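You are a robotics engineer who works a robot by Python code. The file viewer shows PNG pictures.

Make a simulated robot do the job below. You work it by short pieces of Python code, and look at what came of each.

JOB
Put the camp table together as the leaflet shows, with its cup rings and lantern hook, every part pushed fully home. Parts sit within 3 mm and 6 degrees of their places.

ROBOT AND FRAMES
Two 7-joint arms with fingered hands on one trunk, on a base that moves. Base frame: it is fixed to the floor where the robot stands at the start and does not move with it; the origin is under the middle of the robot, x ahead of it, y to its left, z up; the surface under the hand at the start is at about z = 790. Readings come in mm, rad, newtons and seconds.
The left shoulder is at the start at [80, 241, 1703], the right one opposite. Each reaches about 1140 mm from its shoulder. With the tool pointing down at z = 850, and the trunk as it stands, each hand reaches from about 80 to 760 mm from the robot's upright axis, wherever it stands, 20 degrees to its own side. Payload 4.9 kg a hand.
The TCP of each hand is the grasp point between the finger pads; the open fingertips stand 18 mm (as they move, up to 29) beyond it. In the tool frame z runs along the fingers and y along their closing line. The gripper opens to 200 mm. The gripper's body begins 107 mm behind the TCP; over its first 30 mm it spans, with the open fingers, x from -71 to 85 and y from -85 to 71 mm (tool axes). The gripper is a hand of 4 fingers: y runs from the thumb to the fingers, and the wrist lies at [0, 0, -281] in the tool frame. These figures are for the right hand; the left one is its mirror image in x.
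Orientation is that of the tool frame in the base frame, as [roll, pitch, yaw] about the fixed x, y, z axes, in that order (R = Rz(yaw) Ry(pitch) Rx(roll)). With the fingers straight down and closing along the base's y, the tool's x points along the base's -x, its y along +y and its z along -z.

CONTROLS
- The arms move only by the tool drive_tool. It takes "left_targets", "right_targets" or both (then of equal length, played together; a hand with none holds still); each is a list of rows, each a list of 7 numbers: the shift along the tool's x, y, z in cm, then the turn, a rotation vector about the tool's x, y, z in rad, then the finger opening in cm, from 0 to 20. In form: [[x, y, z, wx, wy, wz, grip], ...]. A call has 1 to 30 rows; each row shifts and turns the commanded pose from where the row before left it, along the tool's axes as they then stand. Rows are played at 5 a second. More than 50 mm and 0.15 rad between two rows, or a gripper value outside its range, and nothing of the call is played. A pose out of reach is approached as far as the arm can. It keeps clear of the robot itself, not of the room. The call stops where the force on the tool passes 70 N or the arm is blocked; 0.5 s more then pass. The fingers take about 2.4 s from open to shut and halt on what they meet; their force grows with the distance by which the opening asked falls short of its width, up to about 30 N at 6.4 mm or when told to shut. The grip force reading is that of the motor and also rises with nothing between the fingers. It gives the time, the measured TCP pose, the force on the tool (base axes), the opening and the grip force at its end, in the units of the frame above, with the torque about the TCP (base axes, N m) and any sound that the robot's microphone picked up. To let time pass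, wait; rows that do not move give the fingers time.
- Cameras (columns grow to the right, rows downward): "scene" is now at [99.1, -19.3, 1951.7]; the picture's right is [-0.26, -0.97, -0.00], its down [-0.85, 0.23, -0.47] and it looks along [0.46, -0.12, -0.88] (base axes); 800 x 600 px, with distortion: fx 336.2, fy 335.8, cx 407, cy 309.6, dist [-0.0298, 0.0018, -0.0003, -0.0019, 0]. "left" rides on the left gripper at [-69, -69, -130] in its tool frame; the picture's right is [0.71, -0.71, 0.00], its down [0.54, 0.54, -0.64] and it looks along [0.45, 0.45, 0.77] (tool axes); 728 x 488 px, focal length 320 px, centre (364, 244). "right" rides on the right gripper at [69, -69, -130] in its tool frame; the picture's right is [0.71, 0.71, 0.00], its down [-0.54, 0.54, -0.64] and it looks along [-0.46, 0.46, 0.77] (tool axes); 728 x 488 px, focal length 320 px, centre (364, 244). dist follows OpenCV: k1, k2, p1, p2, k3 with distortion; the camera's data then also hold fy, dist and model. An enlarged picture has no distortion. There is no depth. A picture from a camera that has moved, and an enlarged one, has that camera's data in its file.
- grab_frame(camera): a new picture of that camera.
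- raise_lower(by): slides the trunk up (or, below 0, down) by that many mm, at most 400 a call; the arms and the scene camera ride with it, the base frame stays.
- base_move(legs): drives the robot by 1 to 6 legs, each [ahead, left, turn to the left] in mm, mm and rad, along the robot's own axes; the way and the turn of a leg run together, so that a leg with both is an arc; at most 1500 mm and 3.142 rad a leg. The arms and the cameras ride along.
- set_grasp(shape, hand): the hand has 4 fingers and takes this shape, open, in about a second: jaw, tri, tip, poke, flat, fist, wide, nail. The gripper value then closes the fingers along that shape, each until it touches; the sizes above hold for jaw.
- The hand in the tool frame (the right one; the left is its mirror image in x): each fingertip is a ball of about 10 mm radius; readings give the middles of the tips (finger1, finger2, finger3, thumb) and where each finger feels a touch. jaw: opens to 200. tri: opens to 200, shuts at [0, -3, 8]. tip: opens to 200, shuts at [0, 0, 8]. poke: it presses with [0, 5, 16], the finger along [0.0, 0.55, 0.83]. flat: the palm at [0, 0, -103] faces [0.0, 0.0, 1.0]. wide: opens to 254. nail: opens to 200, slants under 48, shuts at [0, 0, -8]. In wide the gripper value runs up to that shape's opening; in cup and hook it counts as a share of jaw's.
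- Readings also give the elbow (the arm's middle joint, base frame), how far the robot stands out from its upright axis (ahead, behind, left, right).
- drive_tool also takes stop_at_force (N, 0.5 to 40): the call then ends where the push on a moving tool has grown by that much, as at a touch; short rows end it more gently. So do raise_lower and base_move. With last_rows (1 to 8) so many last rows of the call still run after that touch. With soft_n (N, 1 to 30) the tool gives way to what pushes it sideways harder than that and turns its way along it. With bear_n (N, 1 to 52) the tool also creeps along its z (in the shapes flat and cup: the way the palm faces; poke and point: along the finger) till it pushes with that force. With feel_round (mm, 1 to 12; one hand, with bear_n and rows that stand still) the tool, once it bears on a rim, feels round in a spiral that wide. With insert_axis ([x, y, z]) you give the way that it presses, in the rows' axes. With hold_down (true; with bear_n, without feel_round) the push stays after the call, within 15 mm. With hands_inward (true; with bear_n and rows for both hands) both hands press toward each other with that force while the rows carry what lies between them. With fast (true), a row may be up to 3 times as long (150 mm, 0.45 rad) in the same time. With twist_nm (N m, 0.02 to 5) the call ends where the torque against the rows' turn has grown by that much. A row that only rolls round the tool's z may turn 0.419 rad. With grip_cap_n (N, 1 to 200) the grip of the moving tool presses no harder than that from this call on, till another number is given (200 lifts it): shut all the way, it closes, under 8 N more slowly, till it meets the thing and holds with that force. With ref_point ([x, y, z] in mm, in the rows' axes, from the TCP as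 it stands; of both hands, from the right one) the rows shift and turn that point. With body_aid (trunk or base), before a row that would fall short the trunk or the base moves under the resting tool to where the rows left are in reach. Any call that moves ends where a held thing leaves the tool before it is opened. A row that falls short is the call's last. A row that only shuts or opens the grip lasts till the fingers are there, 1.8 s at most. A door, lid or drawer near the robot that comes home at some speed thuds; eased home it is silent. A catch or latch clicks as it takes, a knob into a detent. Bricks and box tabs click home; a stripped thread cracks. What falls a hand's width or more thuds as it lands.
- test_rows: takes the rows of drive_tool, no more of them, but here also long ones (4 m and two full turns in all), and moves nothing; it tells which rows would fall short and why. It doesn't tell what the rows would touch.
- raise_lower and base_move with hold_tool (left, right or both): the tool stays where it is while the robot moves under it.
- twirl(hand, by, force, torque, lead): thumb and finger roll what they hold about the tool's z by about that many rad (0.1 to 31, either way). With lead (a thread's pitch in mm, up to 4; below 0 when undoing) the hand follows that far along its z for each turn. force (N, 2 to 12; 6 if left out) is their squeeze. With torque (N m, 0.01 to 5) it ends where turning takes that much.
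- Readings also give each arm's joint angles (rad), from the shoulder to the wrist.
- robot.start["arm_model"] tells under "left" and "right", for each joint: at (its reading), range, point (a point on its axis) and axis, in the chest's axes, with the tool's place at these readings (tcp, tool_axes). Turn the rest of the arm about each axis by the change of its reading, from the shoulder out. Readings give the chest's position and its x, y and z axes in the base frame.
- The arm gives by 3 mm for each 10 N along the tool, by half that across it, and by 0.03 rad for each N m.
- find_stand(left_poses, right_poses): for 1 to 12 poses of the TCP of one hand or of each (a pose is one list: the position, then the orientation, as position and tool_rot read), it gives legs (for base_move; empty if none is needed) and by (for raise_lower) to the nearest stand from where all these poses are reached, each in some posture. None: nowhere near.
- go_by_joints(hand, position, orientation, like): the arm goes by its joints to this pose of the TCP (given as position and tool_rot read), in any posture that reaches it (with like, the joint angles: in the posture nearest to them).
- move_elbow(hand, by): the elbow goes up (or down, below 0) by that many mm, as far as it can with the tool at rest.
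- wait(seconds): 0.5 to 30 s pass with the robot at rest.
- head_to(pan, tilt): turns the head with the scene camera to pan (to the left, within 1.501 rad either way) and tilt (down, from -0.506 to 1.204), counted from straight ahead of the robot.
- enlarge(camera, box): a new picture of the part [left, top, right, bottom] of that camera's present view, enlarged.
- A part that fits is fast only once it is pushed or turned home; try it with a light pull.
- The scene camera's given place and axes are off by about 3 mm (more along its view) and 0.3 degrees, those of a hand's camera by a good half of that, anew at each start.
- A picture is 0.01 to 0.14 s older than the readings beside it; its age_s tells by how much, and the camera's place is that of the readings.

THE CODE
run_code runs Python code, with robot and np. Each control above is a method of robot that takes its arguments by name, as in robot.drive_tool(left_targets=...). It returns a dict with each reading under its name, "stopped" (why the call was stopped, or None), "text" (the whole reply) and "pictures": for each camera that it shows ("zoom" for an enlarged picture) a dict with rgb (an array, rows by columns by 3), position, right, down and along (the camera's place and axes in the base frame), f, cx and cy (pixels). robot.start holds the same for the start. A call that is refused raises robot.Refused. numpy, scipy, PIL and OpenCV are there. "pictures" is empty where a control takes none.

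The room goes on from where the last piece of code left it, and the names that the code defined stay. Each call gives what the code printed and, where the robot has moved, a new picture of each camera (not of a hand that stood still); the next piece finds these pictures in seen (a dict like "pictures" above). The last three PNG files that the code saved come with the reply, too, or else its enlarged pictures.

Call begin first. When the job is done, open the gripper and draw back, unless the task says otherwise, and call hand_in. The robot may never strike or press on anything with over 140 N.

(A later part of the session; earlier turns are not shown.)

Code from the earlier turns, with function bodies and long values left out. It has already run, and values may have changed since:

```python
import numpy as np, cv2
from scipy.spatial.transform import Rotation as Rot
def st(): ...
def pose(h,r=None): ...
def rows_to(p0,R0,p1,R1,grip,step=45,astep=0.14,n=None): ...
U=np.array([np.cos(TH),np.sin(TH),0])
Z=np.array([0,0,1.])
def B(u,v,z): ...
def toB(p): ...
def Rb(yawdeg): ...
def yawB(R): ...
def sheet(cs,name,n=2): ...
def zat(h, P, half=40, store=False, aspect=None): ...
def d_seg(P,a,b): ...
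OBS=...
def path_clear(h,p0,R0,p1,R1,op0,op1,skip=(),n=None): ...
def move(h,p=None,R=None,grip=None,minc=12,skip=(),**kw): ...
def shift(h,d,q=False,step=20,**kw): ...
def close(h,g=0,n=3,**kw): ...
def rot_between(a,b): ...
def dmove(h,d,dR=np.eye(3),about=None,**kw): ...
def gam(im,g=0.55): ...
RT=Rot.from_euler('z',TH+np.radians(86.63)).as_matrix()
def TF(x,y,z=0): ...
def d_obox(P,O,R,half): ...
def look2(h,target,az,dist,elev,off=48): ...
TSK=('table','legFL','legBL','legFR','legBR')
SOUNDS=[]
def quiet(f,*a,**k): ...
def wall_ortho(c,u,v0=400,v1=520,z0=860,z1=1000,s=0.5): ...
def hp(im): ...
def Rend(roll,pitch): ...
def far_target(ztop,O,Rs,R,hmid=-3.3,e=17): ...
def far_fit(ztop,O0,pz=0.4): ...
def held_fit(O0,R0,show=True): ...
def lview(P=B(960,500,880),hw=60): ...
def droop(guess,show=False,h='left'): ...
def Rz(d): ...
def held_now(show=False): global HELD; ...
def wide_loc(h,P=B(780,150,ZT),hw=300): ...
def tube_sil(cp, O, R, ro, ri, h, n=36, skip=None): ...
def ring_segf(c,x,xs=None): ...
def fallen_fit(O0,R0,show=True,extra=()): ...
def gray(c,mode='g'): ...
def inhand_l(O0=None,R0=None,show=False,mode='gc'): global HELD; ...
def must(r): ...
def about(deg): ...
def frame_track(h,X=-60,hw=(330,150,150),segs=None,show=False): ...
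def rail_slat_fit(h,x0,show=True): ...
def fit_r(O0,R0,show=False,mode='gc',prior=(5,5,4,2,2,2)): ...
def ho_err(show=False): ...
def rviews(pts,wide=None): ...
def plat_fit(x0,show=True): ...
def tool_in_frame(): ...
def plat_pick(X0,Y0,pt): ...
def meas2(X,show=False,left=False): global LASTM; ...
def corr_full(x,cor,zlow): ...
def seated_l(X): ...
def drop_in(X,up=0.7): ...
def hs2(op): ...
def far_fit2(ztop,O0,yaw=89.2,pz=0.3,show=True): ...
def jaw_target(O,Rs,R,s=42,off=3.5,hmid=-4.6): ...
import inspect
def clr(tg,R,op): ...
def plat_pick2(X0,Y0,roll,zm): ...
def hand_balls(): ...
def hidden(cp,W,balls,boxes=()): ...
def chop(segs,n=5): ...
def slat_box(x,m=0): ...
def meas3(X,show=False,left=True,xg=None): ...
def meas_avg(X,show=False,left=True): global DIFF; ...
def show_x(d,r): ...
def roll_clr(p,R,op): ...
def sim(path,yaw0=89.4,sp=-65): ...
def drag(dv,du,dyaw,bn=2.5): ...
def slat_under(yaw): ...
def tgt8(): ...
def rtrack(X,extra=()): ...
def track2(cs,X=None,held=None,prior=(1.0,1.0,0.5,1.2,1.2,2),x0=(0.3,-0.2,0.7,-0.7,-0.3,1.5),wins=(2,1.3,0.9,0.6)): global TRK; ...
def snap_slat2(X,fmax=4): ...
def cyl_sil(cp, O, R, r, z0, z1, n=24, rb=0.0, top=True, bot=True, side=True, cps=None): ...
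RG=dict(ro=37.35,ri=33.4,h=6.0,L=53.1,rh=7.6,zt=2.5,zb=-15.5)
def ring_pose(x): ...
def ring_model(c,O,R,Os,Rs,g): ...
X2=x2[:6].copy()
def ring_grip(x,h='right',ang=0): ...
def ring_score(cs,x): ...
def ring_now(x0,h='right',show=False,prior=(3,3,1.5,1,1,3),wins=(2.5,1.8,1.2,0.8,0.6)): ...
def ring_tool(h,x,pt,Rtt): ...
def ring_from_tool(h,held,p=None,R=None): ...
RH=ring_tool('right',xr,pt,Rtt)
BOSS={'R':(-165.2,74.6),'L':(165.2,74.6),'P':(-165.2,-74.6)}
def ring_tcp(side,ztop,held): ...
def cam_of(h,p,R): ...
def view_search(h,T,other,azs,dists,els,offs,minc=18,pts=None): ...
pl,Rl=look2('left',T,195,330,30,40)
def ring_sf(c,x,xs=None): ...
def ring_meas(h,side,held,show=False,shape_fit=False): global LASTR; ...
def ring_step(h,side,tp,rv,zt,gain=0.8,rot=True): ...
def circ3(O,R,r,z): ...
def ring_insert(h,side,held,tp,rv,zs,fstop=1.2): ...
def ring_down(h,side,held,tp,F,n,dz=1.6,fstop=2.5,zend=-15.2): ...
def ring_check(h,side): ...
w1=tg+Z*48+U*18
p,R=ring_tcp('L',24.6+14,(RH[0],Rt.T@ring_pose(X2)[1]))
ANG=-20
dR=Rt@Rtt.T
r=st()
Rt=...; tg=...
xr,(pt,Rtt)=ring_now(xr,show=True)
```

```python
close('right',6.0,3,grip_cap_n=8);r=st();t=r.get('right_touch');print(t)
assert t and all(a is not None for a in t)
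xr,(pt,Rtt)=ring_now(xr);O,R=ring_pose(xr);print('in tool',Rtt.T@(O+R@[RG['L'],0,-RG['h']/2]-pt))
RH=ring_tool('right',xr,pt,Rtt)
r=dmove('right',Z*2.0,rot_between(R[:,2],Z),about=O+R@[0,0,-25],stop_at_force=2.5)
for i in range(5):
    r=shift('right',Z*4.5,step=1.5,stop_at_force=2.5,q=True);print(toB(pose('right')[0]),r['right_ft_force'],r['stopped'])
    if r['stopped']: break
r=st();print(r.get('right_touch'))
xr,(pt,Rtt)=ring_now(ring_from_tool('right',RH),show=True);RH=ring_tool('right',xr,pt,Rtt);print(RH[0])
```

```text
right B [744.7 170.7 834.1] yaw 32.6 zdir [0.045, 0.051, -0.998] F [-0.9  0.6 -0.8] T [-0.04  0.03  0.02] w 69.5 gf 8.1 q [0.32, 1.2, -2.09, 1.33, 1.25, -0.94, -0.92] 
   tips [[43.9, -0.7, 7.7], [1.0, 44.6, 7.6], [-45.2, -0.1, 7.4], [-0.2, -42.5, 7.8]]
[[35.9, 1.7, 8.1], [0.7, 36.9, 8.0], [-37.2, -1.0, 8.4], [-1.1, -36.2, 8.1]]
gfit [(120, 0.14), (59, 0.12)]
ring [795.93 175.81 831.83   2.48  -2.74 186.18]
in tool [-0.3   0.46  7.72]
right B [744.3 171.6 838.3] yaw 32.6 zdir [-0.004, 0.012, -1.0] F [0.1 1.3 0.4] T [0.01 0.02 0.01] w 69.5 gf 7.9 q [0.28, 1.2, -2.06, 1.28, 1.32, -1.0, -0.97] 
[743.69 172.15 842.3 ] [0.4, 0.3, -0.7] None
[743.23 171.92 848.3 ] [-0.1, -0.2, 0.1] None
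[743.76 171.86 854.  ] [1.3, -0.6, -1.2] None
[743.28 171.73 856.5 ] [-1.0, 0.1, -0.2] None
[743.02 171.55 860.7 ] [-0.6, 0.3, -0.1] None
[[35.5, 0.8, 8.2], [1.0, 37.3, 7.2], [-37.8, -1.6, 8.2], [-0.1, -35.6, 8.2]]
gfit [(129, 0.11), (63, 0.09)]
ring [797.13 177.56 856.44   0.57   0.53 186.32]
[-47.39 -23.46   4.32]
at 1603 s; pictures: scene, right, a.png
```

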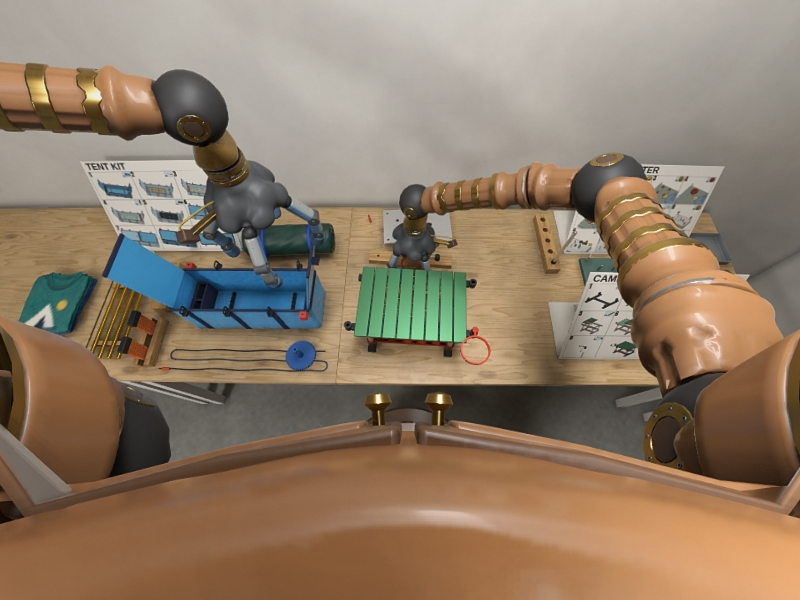

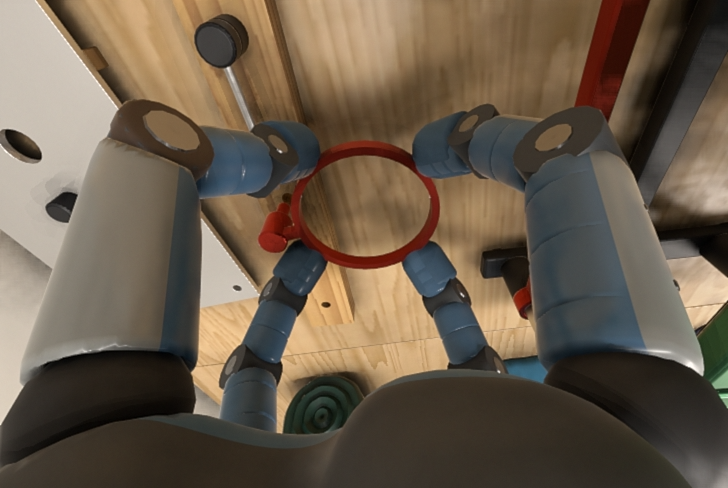

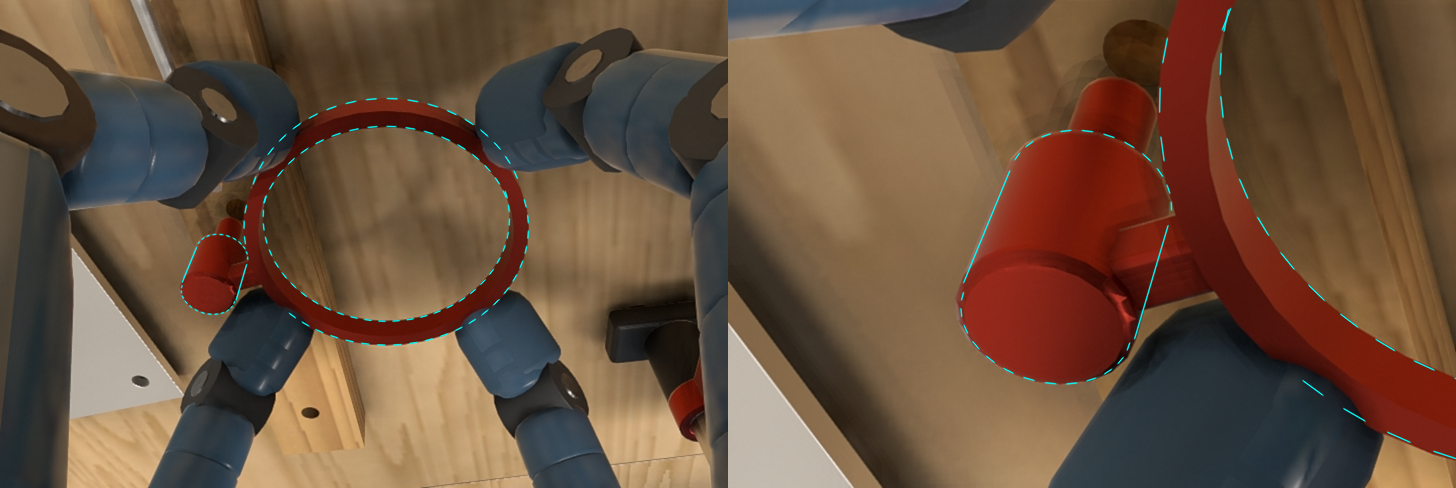

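```python
r=must(shift('right',Z*12,step=3,stop_at_force=2.5))
r=must(move('right',B(764,174,905),minc=6,step=8))
r=must(move('right',B(768,174,1050),minc=8,step=20));print(r.get('right_touch'))
p,R=ring_tcp('L',24.6+60,RH);print(toB(p),yawB(R))
r=must(move('right',B(500,170,1060),R,step=25,astep=0.05))
pf_,Rf_=ring_tcp('L',24.6+14,RH)
T=TF(*BOSS['L'],14)
res=view_search('left',T,(pf_,Rf_,'jaw',70),(150,165,180,195),(330,380),(28,36),(25,40),pts=[T,T-Z*7,T+Z*10])
for r_ in res: print(r_)
```

```text
right B [744.  172.6 873.6] yaw 32.5 zdir [-0.001, 0.013, -1.0] F [ 1.1 -0.6 -0.3] T [ 0.05  0.02 -0.01] w 69.7 gf 8.2 q [0.31, 1.25, -2.06, 1.36, 1.33, -1.03, -0.94] 
right B [763.3 174.7 904.9] yaw 32.5 zdir [-0.002, 0.014, -1.0] F [-0.1  0.2 -0.3] T [ 0.   -0.01  0.02] w 69.7 gf 8.5 q [0.31, 1.29, -2.01, 1.35, 1.37, -1.08, -0.97] 
right B [ 769.1  174.4 1049.8] yaw 32.5 zdir [-0.001, 0.015, -1.0] F [-0.5 -1.1 -1.1] T [ 0.01 -0.01 -0.01] w 69.7 gf 8.1 q [0.38, 1.47, -1.91, 1.56, 1.47, -1.22, -0.92] 
[[36.5, 0.8, 7.4], [1.2, 37.0, 6.7], [-36.7, -2.0, 8.4], [-0.6, -35.5, 8.2]]
[ 444.69  345.59 1035.67] 22.784946351413456
right B [ 500.3  170.3 1061.1] yaw 23.1 zdir [0.011, 0.002, -1.0] F [-0.1 -0.7 -0.8] T [-0.01  0.07  0.  ] w 70.6 gf 7.4 q [0.46, 1.48, -2.01, 2.27, 1.19, -1.3, -0.08] 
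(150, 330, 28, 25, array([ 615.,  275., 1071.]), 46, 59, 'left hand would fall short: row 12 (row 12: joint 6, 7 at it')
(150, 330, 28, 40, array([ 629.,  266., 1032.]), 36, 58, 'left hand would fall short: row 12 (row 12: joint 7 at its e')
(150, 330, 36, 25, array([ 600.,  283., 1089.]), 35, 42, 'left hand would fall short: row 12 (row 12: joint 7 at its e')
(150, 330, 36, 40, array([ 619.,  272., 1053.]), 40, 49, 'left hand would fall short: row 12 (row 12: joint 7 at its e')
(150, 380, 28, 25, array([ 653.,  253., 1094.]), 69, 106, 'left hand would fall short: row 12 (row 12: joint 6, 7 at it')
(150, 380, 28, 40, array([ 668.,  244., 1056.]), 61, 106, 'left hand would fall short: row 12 (row 12: joint 7 at its e')
(150, 380, 36, 25, array([ 635.,  263., 1118.]), 62, 85, 'left hand would fall short: row 12 (row 12: joint 6, 7 at it')
(150, 380, 36, 40, array([ 655.,  252., 1082.]), 60, 95, 'left hand would fall short: row 12 (row 12: joint 7 at its e')
(165, 380, 28, 25, array([ 671.,  296., 1094.]), 33, 116, 'left hand would fall short: row 12 (row 12: joint 7 at its e')
(165, 380, 28, 40, array([ 687.,  291., 1056.]), 28, 111, 'left hand would fall short: row 12 (row 12: joint 7 at its e')
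(165, 380, 36, 25, array([ 651.,  301., 1118.]), 36, 95, 'left hand would fall short: row 12 (row 12: joint 7 at its e')
(165, 380, 36, 40, array([ 673.,  295., 1082.]), 24, 101, 'every row is in reach\nleft fingertips at the last pose, as n')
at 1610 s; pictures: scene, right
```

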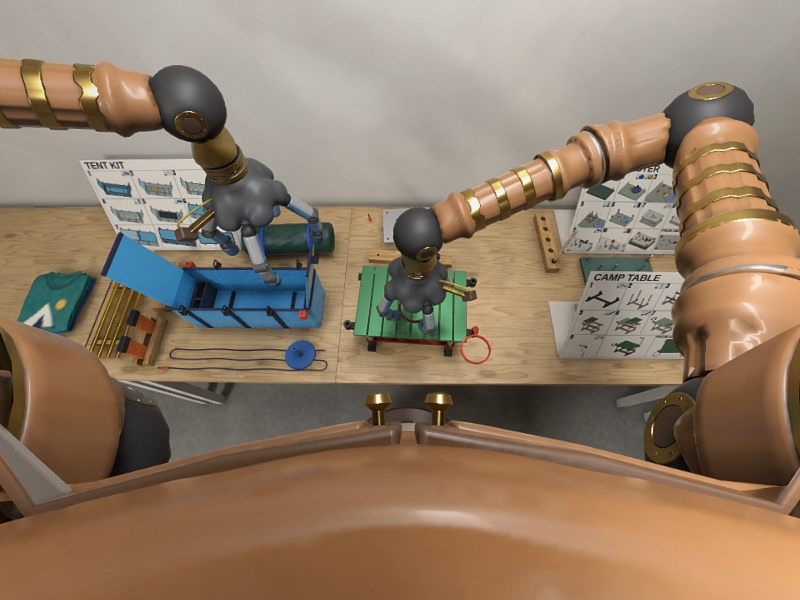

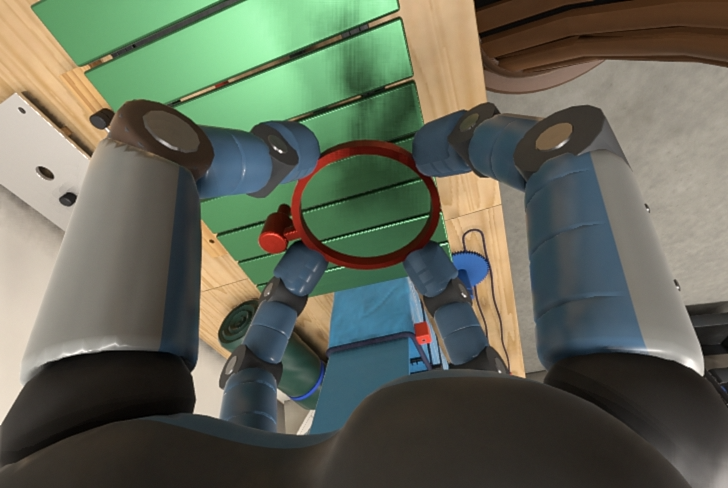

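```python
pl,Rl=look2('left',T,166,380,36,42)
move('left',B(700,380,1240),Rb(120))
move('left',pl+Z*90,Rl,step=30,astep=0.1)
move('left',pl,Rl,step=15)
p,R=ring_tcp('L',24.6+60,RH)
r=must(move('right',p,R,step=20))
p,R=ring_tcp('L',24.6+32,RH)
r=must(move('right',p,R,step=8,skip=TSK));st()
print(toB(r['right_elbow']))
```

```text
left B [ 700.5  380.2 1239.3] yaw 120.0 zdir [-0.001, -0.004, -1.0] F [-0.1 -0.2  0.4] T [ 0.    0.   -0.01] w 138.6 gf 0.0 q [0.84, 1.77, -1.74, 2.0, 1.69, -1.33, -1.5] 
left B [ 677.6  297.4 1167.6] yaw 30.5 zdir [-0.199, 0.053, -0.979] F [-0.2 -0.3  0.1] T [ 0.03 -0.07  0.  ] w 138.6 gf 0.1 q [0.6, 1.6, -1.78, 1.83, 1.71, -1.48, -2.97] 
left B [ 678.5  296.6 1076.9] yaw 30.5 zdir [-0.204, 0.053, -0.978] F [0.1 0.  0.6] T [0.   0.03 0.02] w 138.6 gf 0.2 q [0.58, 1.5, -1.89, 1.77, 1.61, -1.39, -2.99] 
right B [ 443.6  344.9 1036. ] yaw 22.8 zdir [0.007, 0.0, -1.0] F [ 0.2  0.7 -0.8] T [-0.02  0.   -0.01] w 70.5 gf 8.1 q [0.02, 1.35, -1.92, 2.02, 1.2, -1.37, 0.11] 
right B [ 445.7  344.  1007.6] yaw 22.8 zdir [0.007, 0.0, -1.0] F [ 0.6 -0.3 -0.2] T [0.03 0.02 0.03] w 71.2 gf 7.6 q [0.02, 1.32, -1.96, 1.98, 1.17, -1.34, 0.1] 
[ 594.07  -25.2  1405.4 ]
at 1623 s; pictures: scene, right, left
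```

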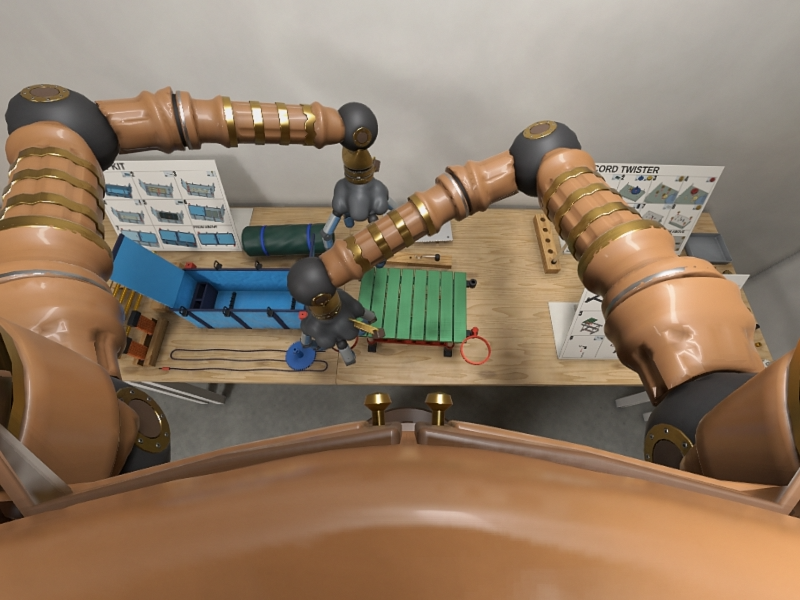

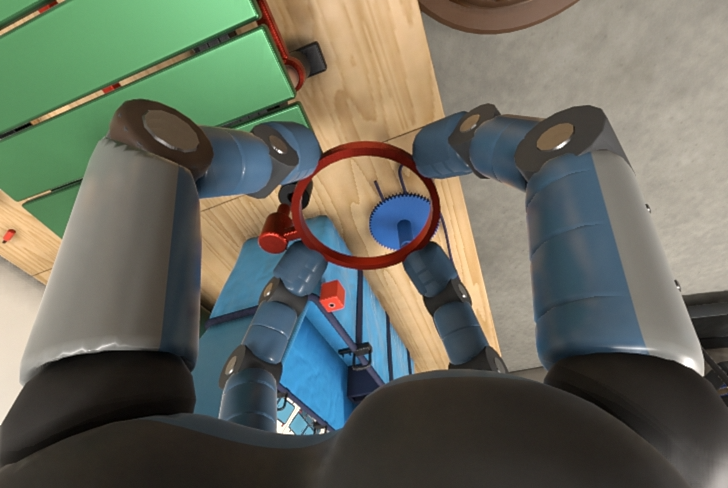

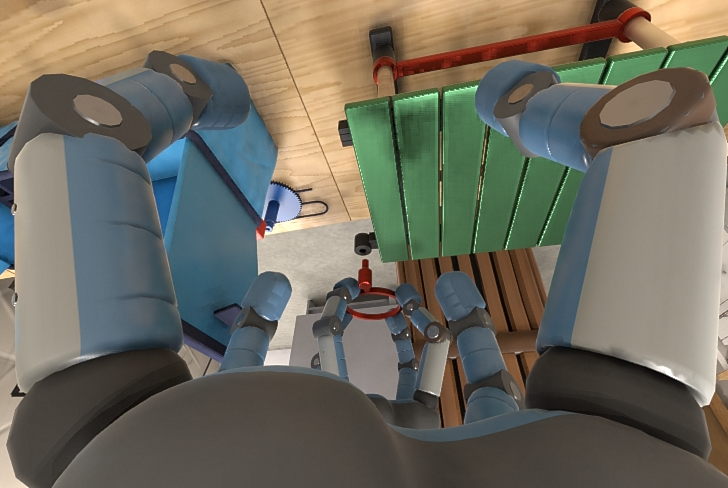

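```python
src=inspect.getsource(ring_meas).replace("(TF(bx,-74.5,4),70),(TF(sg*120,105,8),60),(TF(-sg*60,105,8),50)","(TF(bx,by,7),45),(TF(90,105,8),100),(TF(110,-105,8),70)").replace("B(pb[0]+60,pb[1]+sg*60,ZT)","B(pb[0]+20,pb[1]+20,ZT)").replace("def ring_meas","def ring_measL")
exec(src);ring_measR=ring_meas;ring_meas=ring_measL
tp,rv=ring_meas('right','L',RH,True)
```

```text
loc n 62 corr [-0.41 -0.27 -0.53  0.37 -1.38 -0.93] med 0.15
gfit [(27, 0.33), (25, 0.11), (20, 0.06), (27, 0.27), (28, 0.46)]
track2 [-0.73  0.17  1.07 -0.31 -0.46  0.47]
gfit [(126, 0.12), (52, 0.12)]
gfit [(54, 0.16), (10, 0.06), (6, 0.08), (2, 0.25), (53, 0.17), (65, 0.1), (43, 0.46), (111, 0.27)]
track2 [-0.49  1.21  0.84 -0.48  0.19 -0.96]
gfit [(124, 0.19), (53, 0.11), (58, 0.08)]
gfit [(58, 0.04)]
tip own [-2.72 -1.74 14.37] other [-3.21 -1.08 15.44] both [-3.28 -1.32 15.09] rot [-0.26  0.56 -0.12]
at 1623 s; pictures: a.png
```

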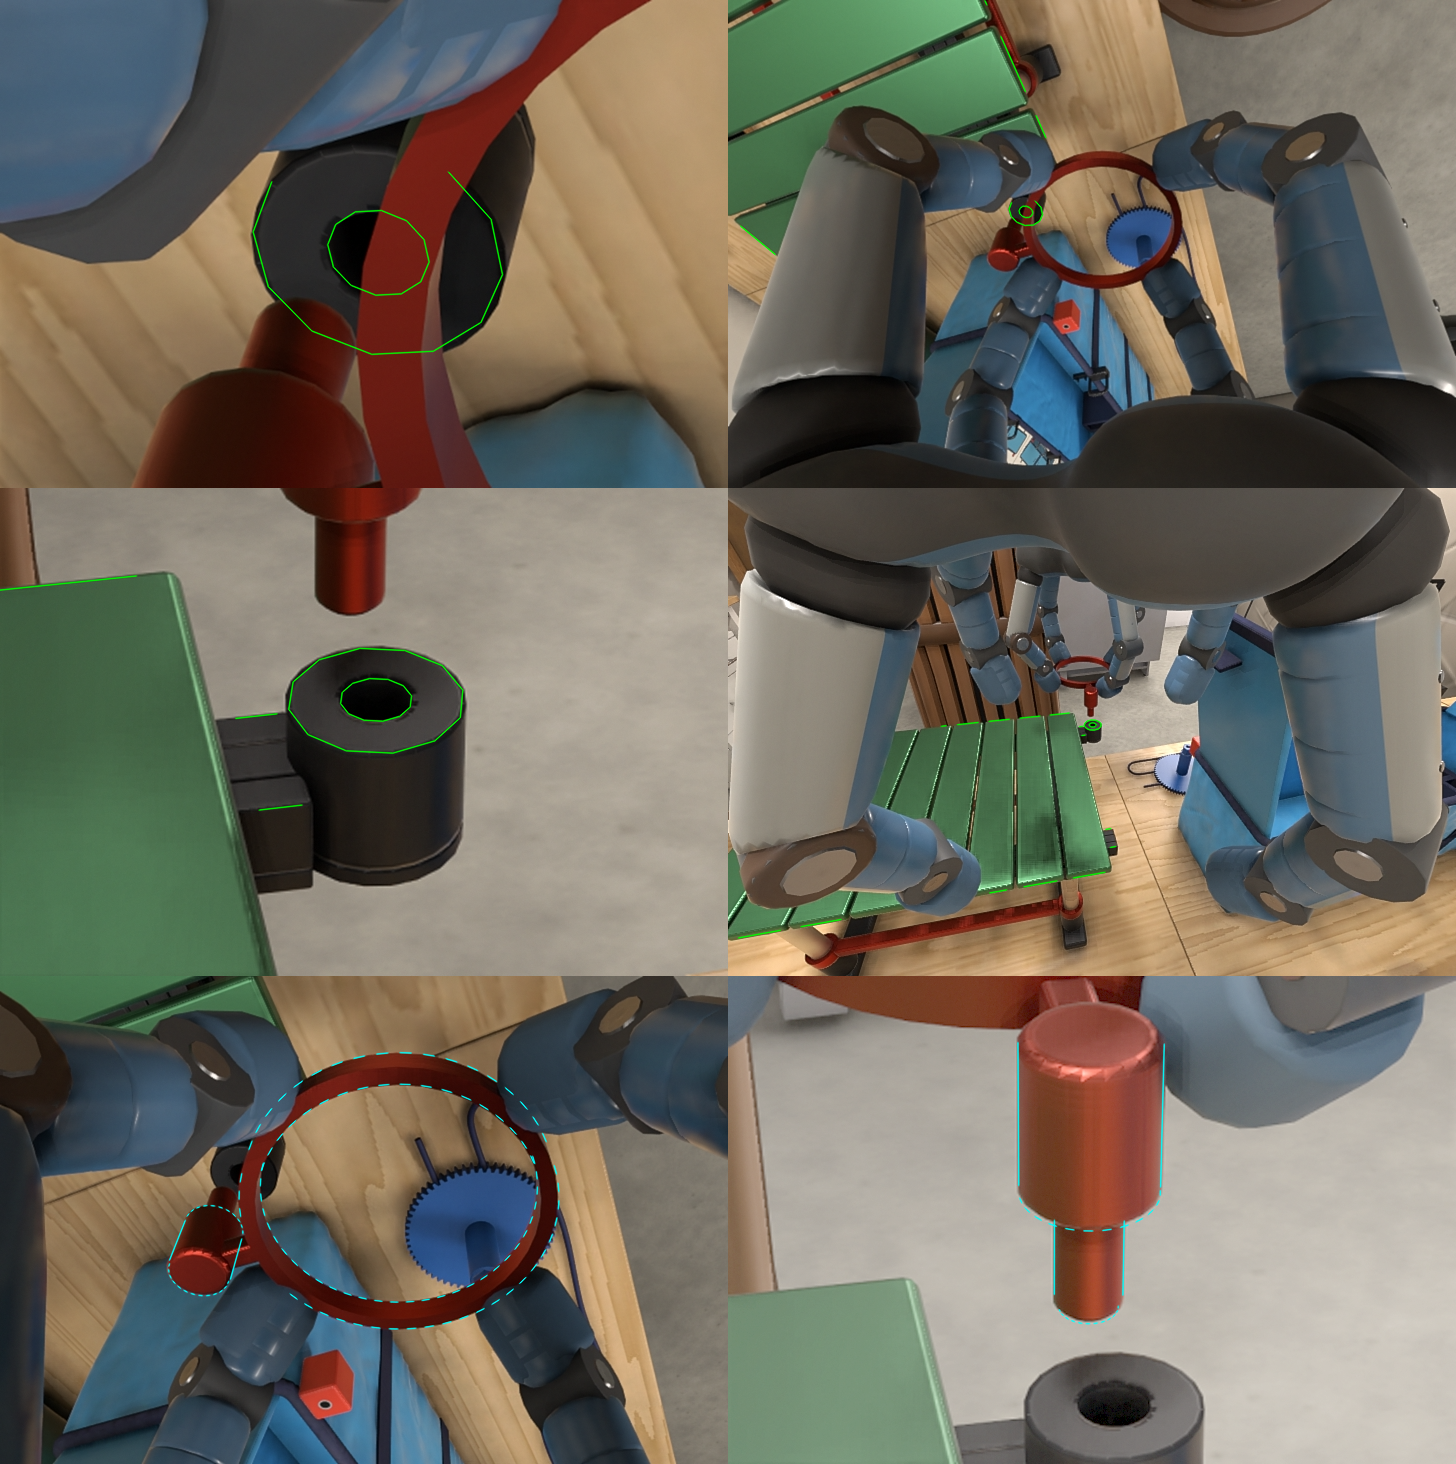

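```python
RG.update(zb=-18.1,zp=-33.55)
exec(inspect.getsource(ring_sf)) 
src_rm='''
def ring_model(c,O,R,Os,Rs,g):
    out=[];C=O+R@[g['L'],0,0];q=Rs.T@(c['p']-Os);qc=q-[RG['L'],0,0]
    for r,r0,sg in ((g['ro'],RG['ro'],1),(g['ri'],RG['ri'],-1)):
        for i in range(48):
            a0,a1=2*np.pi*i/48,2*np.pi*(i+0.5)/48
            if sg==1 and abs(a0-np.pi)<0.3: continue
            nn=np.array([np.cos(a0),np.sin(a0),0]);z=-g['h'] if sg*nn@(qc-r0*nn)>0 else 0
            out.append(tuple(C+R@[r*np.cos(a),r*np.sin(a),z] for a in (a0,a1)))
    out+=cyl_sil(c['p'],O,R,g['rh'],g['zb']+0.5,g['zt'],rb=1.0,cps=q)
    return out
'''
exec(src_rm)
tp,rv=quiet(ring_meas,'right','L',RH);print(tp,rv,LASTR[:2])
tp,rv=ring_insert('right','L',RH,tp,rv,[6,3,2,1.5])
print(LASTR[:2])
tp,rv=ring_meas('right','L',RH,True)
```

```text
[-3.16 -1.49 15.66] [-0.33  0.45 -0.38] (array([-2.63, -1.72, 15.18]), array([-3.19, -1.46, 15.67]))
want 6 tip [-1.15  0.58  5.92] rot [-0.24  0.6  -0.92] F [ 0.  -0.2 -0.1] T [-0.01 -0.    0.02]
want 3 tip [-0.   -0.23  3.55] rot [-0.02  0.21 -0.08] F [ 0.2  0.  -0.1] T [-0.02 -0.03 -0.02]
want 2 tip [ 0.05 -0.43  1.69] rot [-0.1   0.13  0.05] F [-0.2  0.2 -0.2] T [ 0.01 -0.01  0.02]
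want 1.5 tip [ 0.11 -0.45  1.64] rot [-0.08  0.12  0.07] F [-0.3 -0.1 -0.1] T [0.   0.02 0.04]
(array([ 0.69, -0.74,  1.1 ]), array([ 0.06, -0.41,  1.61]))
loc n 64 corr [ 0.12 -0.03 -0.08 -0.26 -0.93  0.17] med 0.12
gfit [(42, 0.22), (20, 0.12), (16, 0.06), (31, 0.16), (17, 0.47)]
track2 [-0.85 -0.13  1.44  0.13 -0.69  0.1 ]
gfit [(126, 0.1), (53, 0.12)]
gfit [(51, 0.19), (10, 0.06), (6, 0.13), (3, 0.24), (50, 0.13), (65, 0.13), (41, 0.42), (117, 0.28)]
track2 [-0.58  1.35  0.77 -0.61  0.23 -0.54]
gfit [(126, 0.19), (55, 0.1), (58, 0.09)]
gfit [(58, 0.08)]
tip own [ 0.69 -0.73  1.08] other [-0.04 -0.43  1.71] both [ 0.01 -0.44  1.72] rot [-0.16  0.18  0.01]
at 1627 s; pictures: scene, right, a.png
```

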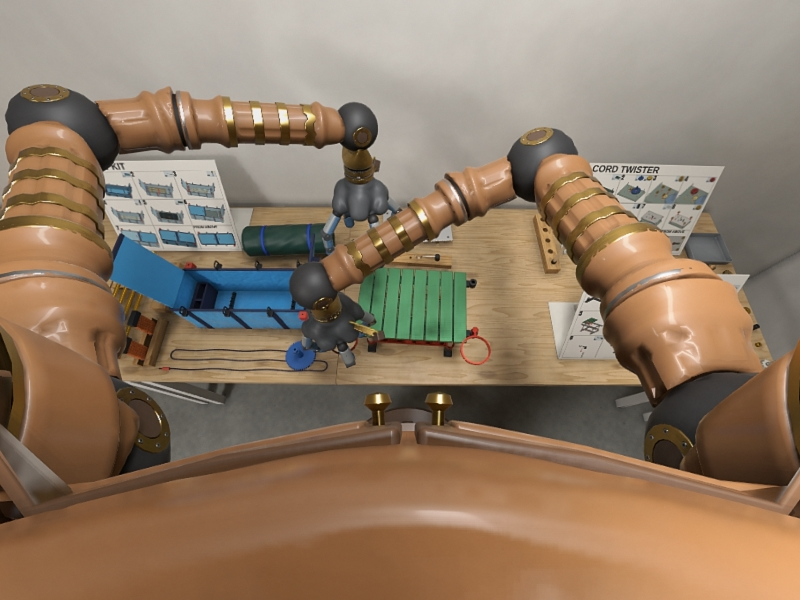

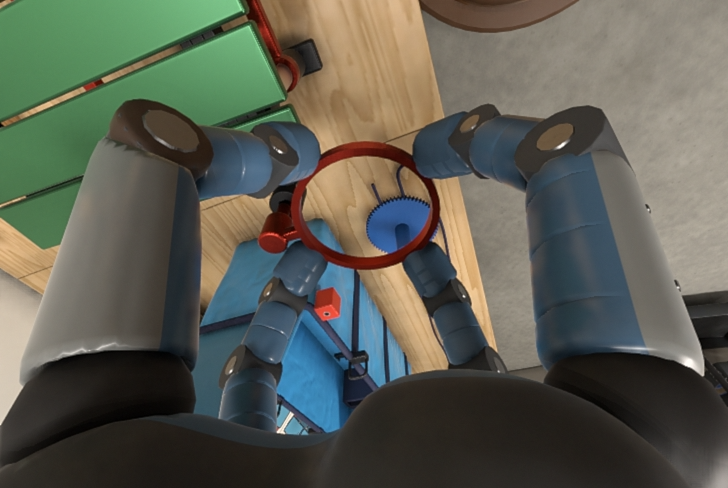

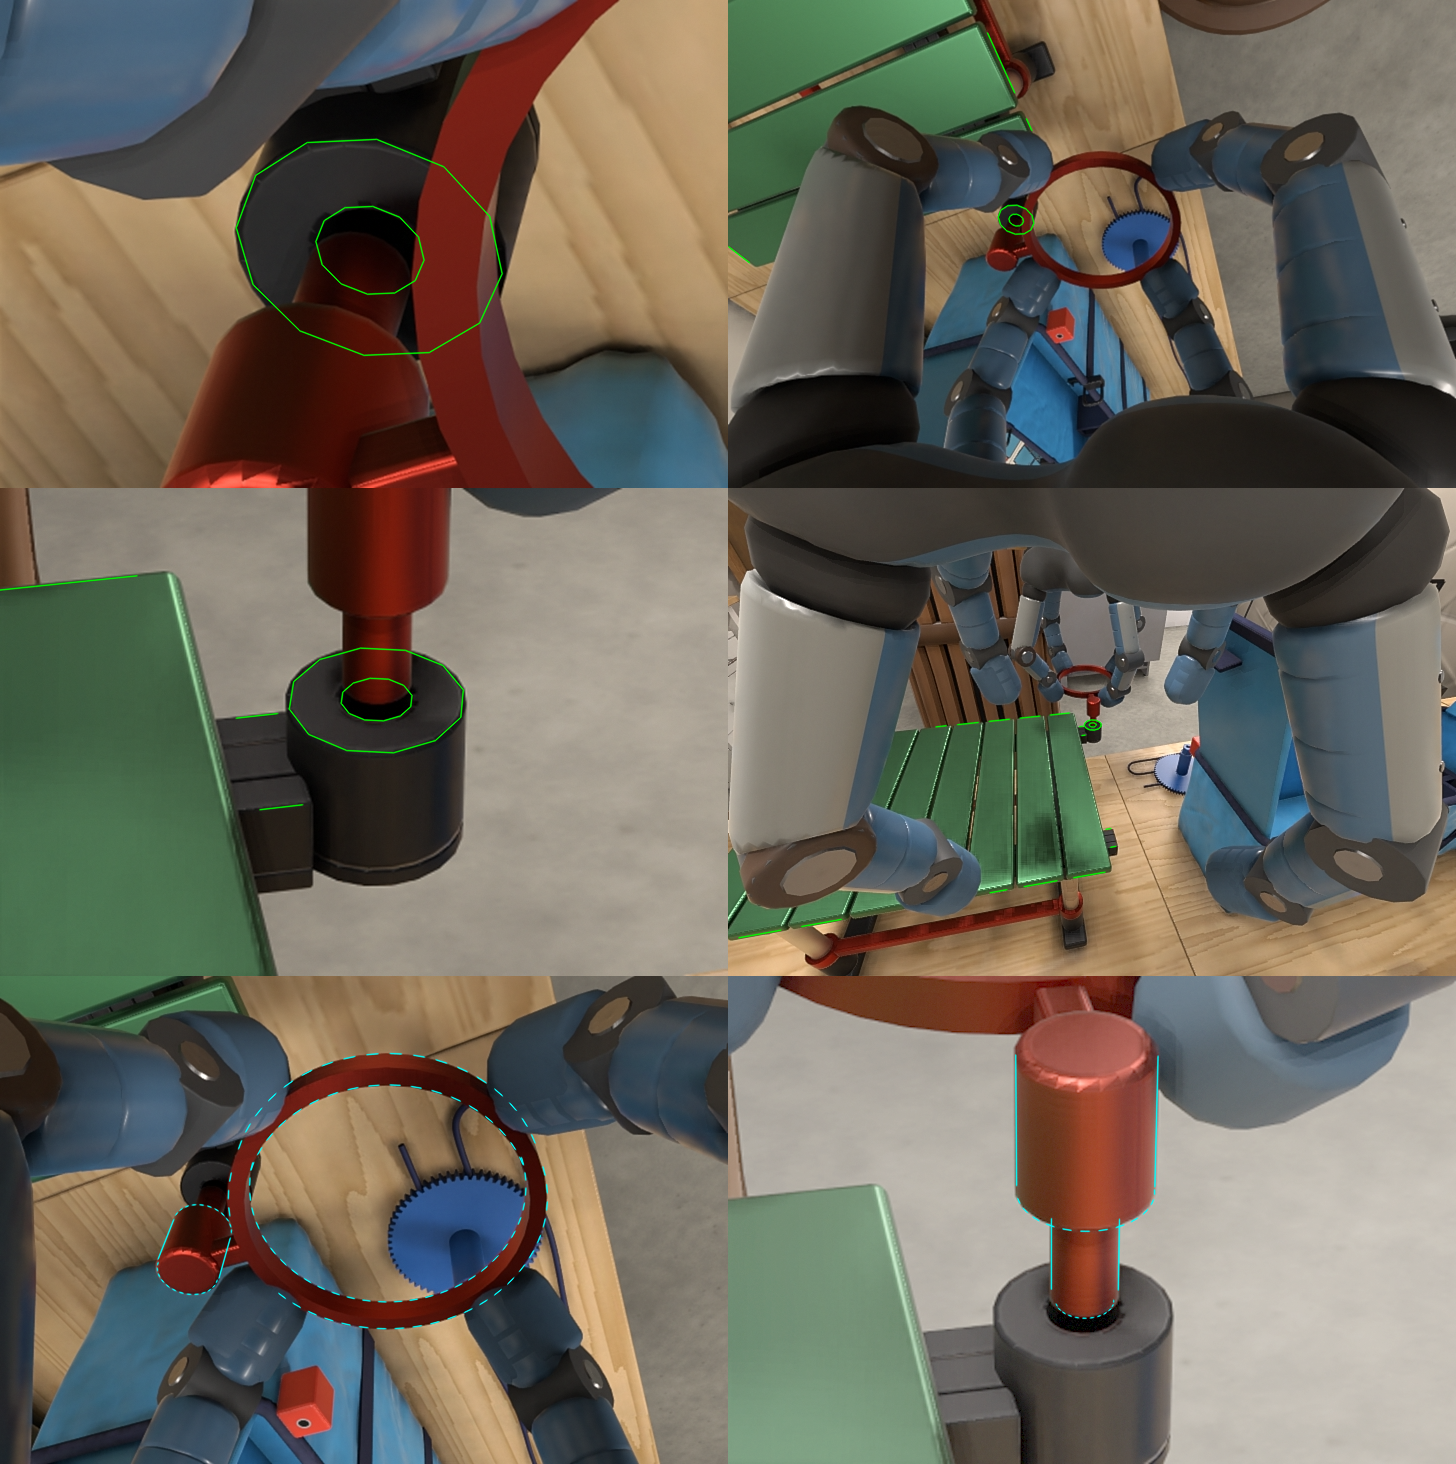

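```python
tp,rv=ring_insert('right','L',RH,tp,rv,[0.3,-1.5])
r=st();F=RT.T@np.array(r['right_mean force']);print(F)
if F[2]<2 and tp[2]<-0.5:
    tp,rv,F=ring_down('right','L',RH,tp,F,7)
cc=[zat('left',TF(165.2,74.6,12),hw) for hw in (25,70)];sheet([gam(c['rgb'])[::-1,::-1] for c in cc],'a.png')
```

```text
want 0.3 tip [0.05 0.62 0.08] rot [0.15 0.02 0.19] F [-0.1  0.2 -0. ] T [ 0.02  0.01 -0.04]
want -1.5 tip [ 0.15  0.42 -0.95] rot [0.16 0.28 0.23] F [ 0.4 -0.2 -0.6] T [0.01 0.01 0.02]
[-0.09  0.19 -0.19]
d [-0.   0.  -1.6] tip [ 0.28  0.23 -2.31] rot [-0.11  0.22  0.52] F [ 0.1  0.2 -0.3]
d [ 0.   0.  -1.6] tip [ 0.38 -0.07 -4.13] rot [-0.48  0.01  0.51] F [-0.7 -0.3  0. ]
d [-0.13 -0.01 -1.6 ] tip [ 0.21 -0.27 -5.12] rot [-0.36 -0.34  0.29] F [ 0.3  0.3 -0.2]
d [ 0.01  0.   -1.6 ] tip [ 0.2  -0.35 -6.83] rot [-0.38 -0.14  0.3 ] F [-0.5  0.5 -0. ]
d [-0.05  0.07 -1.6 ] tip [ 0.13 -0.14 -8.5 ] rot [-0.05 -0.05  0.42] F [-0.2  0.5  0.1]
d [-0.    0.05 -1.6 ] tip [  0.03  -0.23 -10.53] rot [-0.06 -0.03  0.4 ] F [ 0.   0.3 -0. ]
d [ 0.    0.01 -1.6 ] tip [ -0.07  -0.23 -12.34] rot [-0.15  0.13  0.26] F [ 0.3  0.2 -0. ]
at 1637 s; pictures: scene, right, a.png
```

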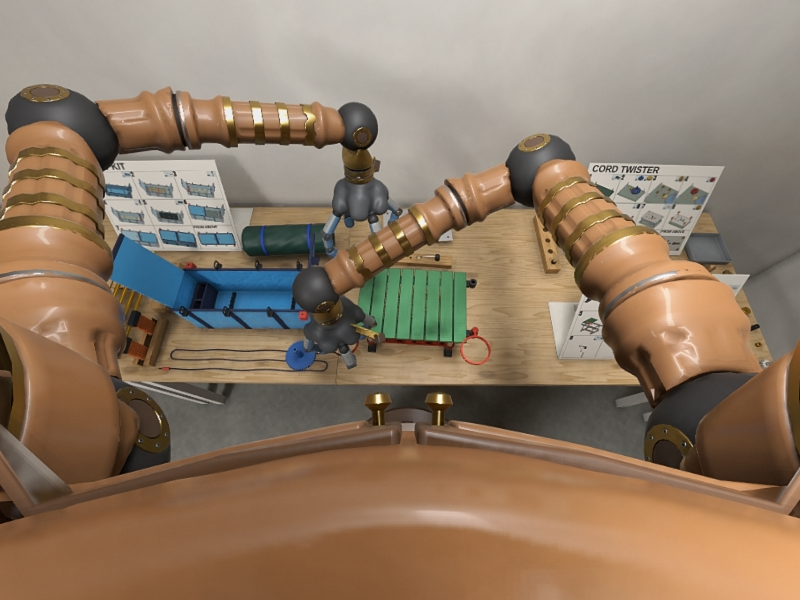

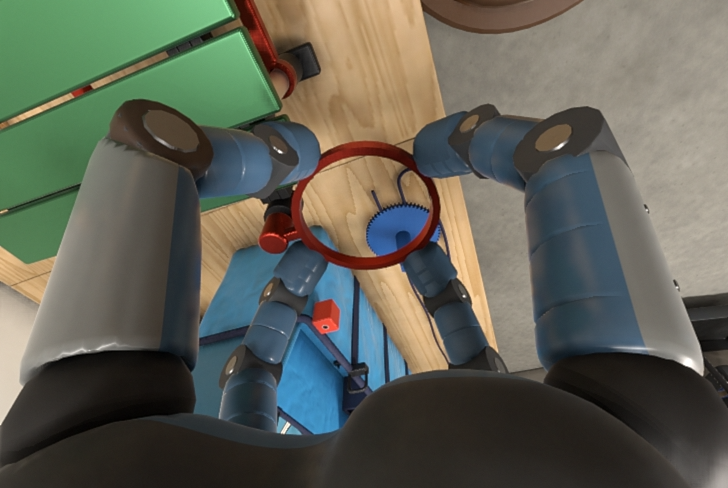

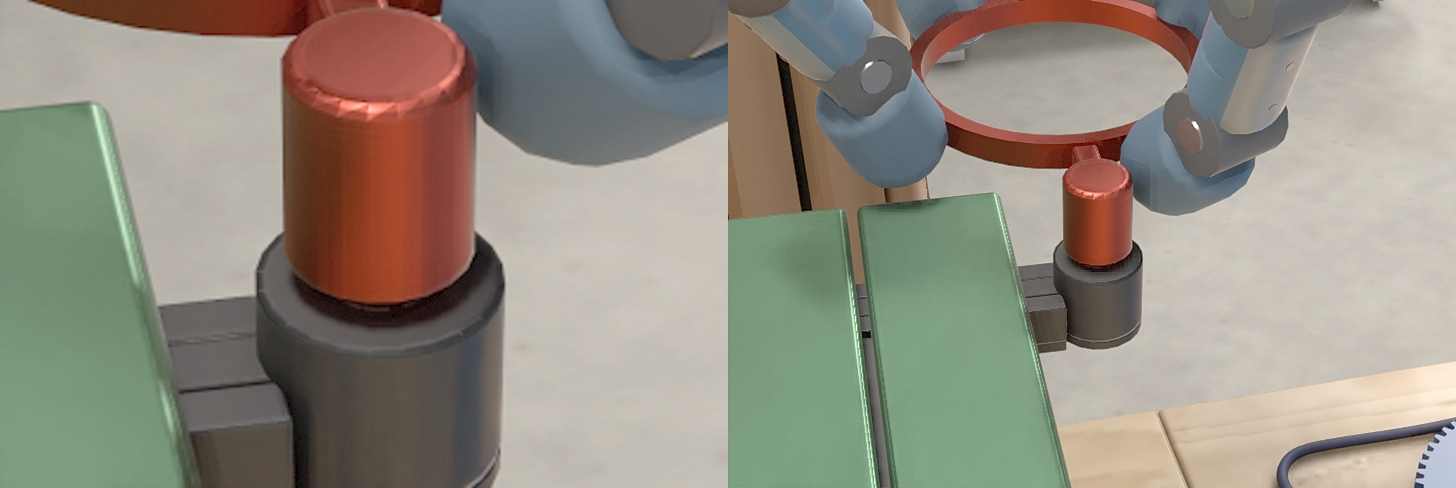

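```python
n0=len(SOUNDS)
tp,rv,F=ring_down('right','L',RH,tp,F,7,dz=1.2,fstop=3.0,zend=-14.8)
print(SOUNDS[n0:])
if any('snap' in s[1] for s in SOUNDS[n0:]):
    shift('right',Z*0.5,step=3,q=True)
    close('right',8.8,3);r=st();print(r.get('right_touch'))
    must(shift('right',Z*40,step=8,stop_at_force=3));st()
    ring_check('right','L')
else:
    cc=[zat('left',TF(165.2,74.6,12),hw) for hw in (25,70)];sheet([gam(c['rgb'])[::-1,::-1] for c in cc],'a.png')
```

```text
d [ 0.   0.  -1.2] tip [ -0.1   -0.17 -12.96] rot [ 0.08  0.   -0.21] F [0.2 0.9 0.1]
d [ 0.    0.18 -1.2 ] tip [  0.2   -0.29 -14.74] rot [-0.06  0.13 -0.08] F [0.6 0.2 0. ]
d [ 0.08  0.   -0.7 ] tip [  0.14  -0.28 -14.7 ] rot [-0.3   0.14 -0.05] F [0.2 0.9 0.5]
d [ 0.    0.17 -0.7 ] tip [ -0.05   0.06 -14.71] rot [-0.69  0.19 -0.09] F [ 0.  -0.5  1.1]
   ## sound 1641.1 heard: snap
d [ 0.   -0.06 -0.7 ] tip [ -0.02  -0.14 -14.64] rot [-0.64  0.28 -0.19] F [-0.1 -0.8  4.4]
[(1641.1, 'heard: snap')]
right B [444.4 346.8 978. ] yaw 23.1 zdir [0.005, 0.008, -1.0] F [ 0.3  0.6 -0.8] T [-0.02  0.04 -0.01] w 88.5 gf 0.0 q [0.01, 1.28, -1.99, 1.94, 1.12, -1.31, 0.08] 
   tips [[53.8, 0.3, 7.7], [0.2, 53.3, 8.5], [-53.8, 0.7, 7.5], [0.0, -52.9, 8.2]]
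None
right B [ 442.6  345.7 1015.5] yaw 23.1 zdir [0.007, 0.009, -1.0] F [-0.4  0.1  0.3] T [-0.02  0.   -0.02] w 88.6 gf 0.0 q [0.03, 1.31, -1.94, 2.0, 1.16, -1.35, 0.1] 
loc n 59 corr [-0.04 -0.56 -0.    1.76 -0.38  0.45] med 0.14
gfit [(31, 0.23), (29, 0.08), (12, 0.02), (29, 0.33), (34, 0.22)]
track2 [ 1.   -0.26  0.41 -1.05 -0.22  1.84]
gfit [(131, 0.11), (57, 0.09)]
gfit [(45, 0.2), (10, 0.1), (6, 0.09), (2, 0.14), (41, 0.17), (65, 0.12), (32, 0.42), (106, 0.21)]
track2 [-0.51  1.31  0.8  -0.33  0.3  -1.21]
gfit [(128, 0.11), (57, 0.1), (35, 0.28)]
gfit [(47, 0.15)]
tip own [  0.93   1.04 -14.  ] other [  0.16   0.43 -14.94] both [  0.95   0.99 -13.99] rot [-0.24 -0.55 -0.22]
at 1647 s; pictures: scene, right, a.png
```

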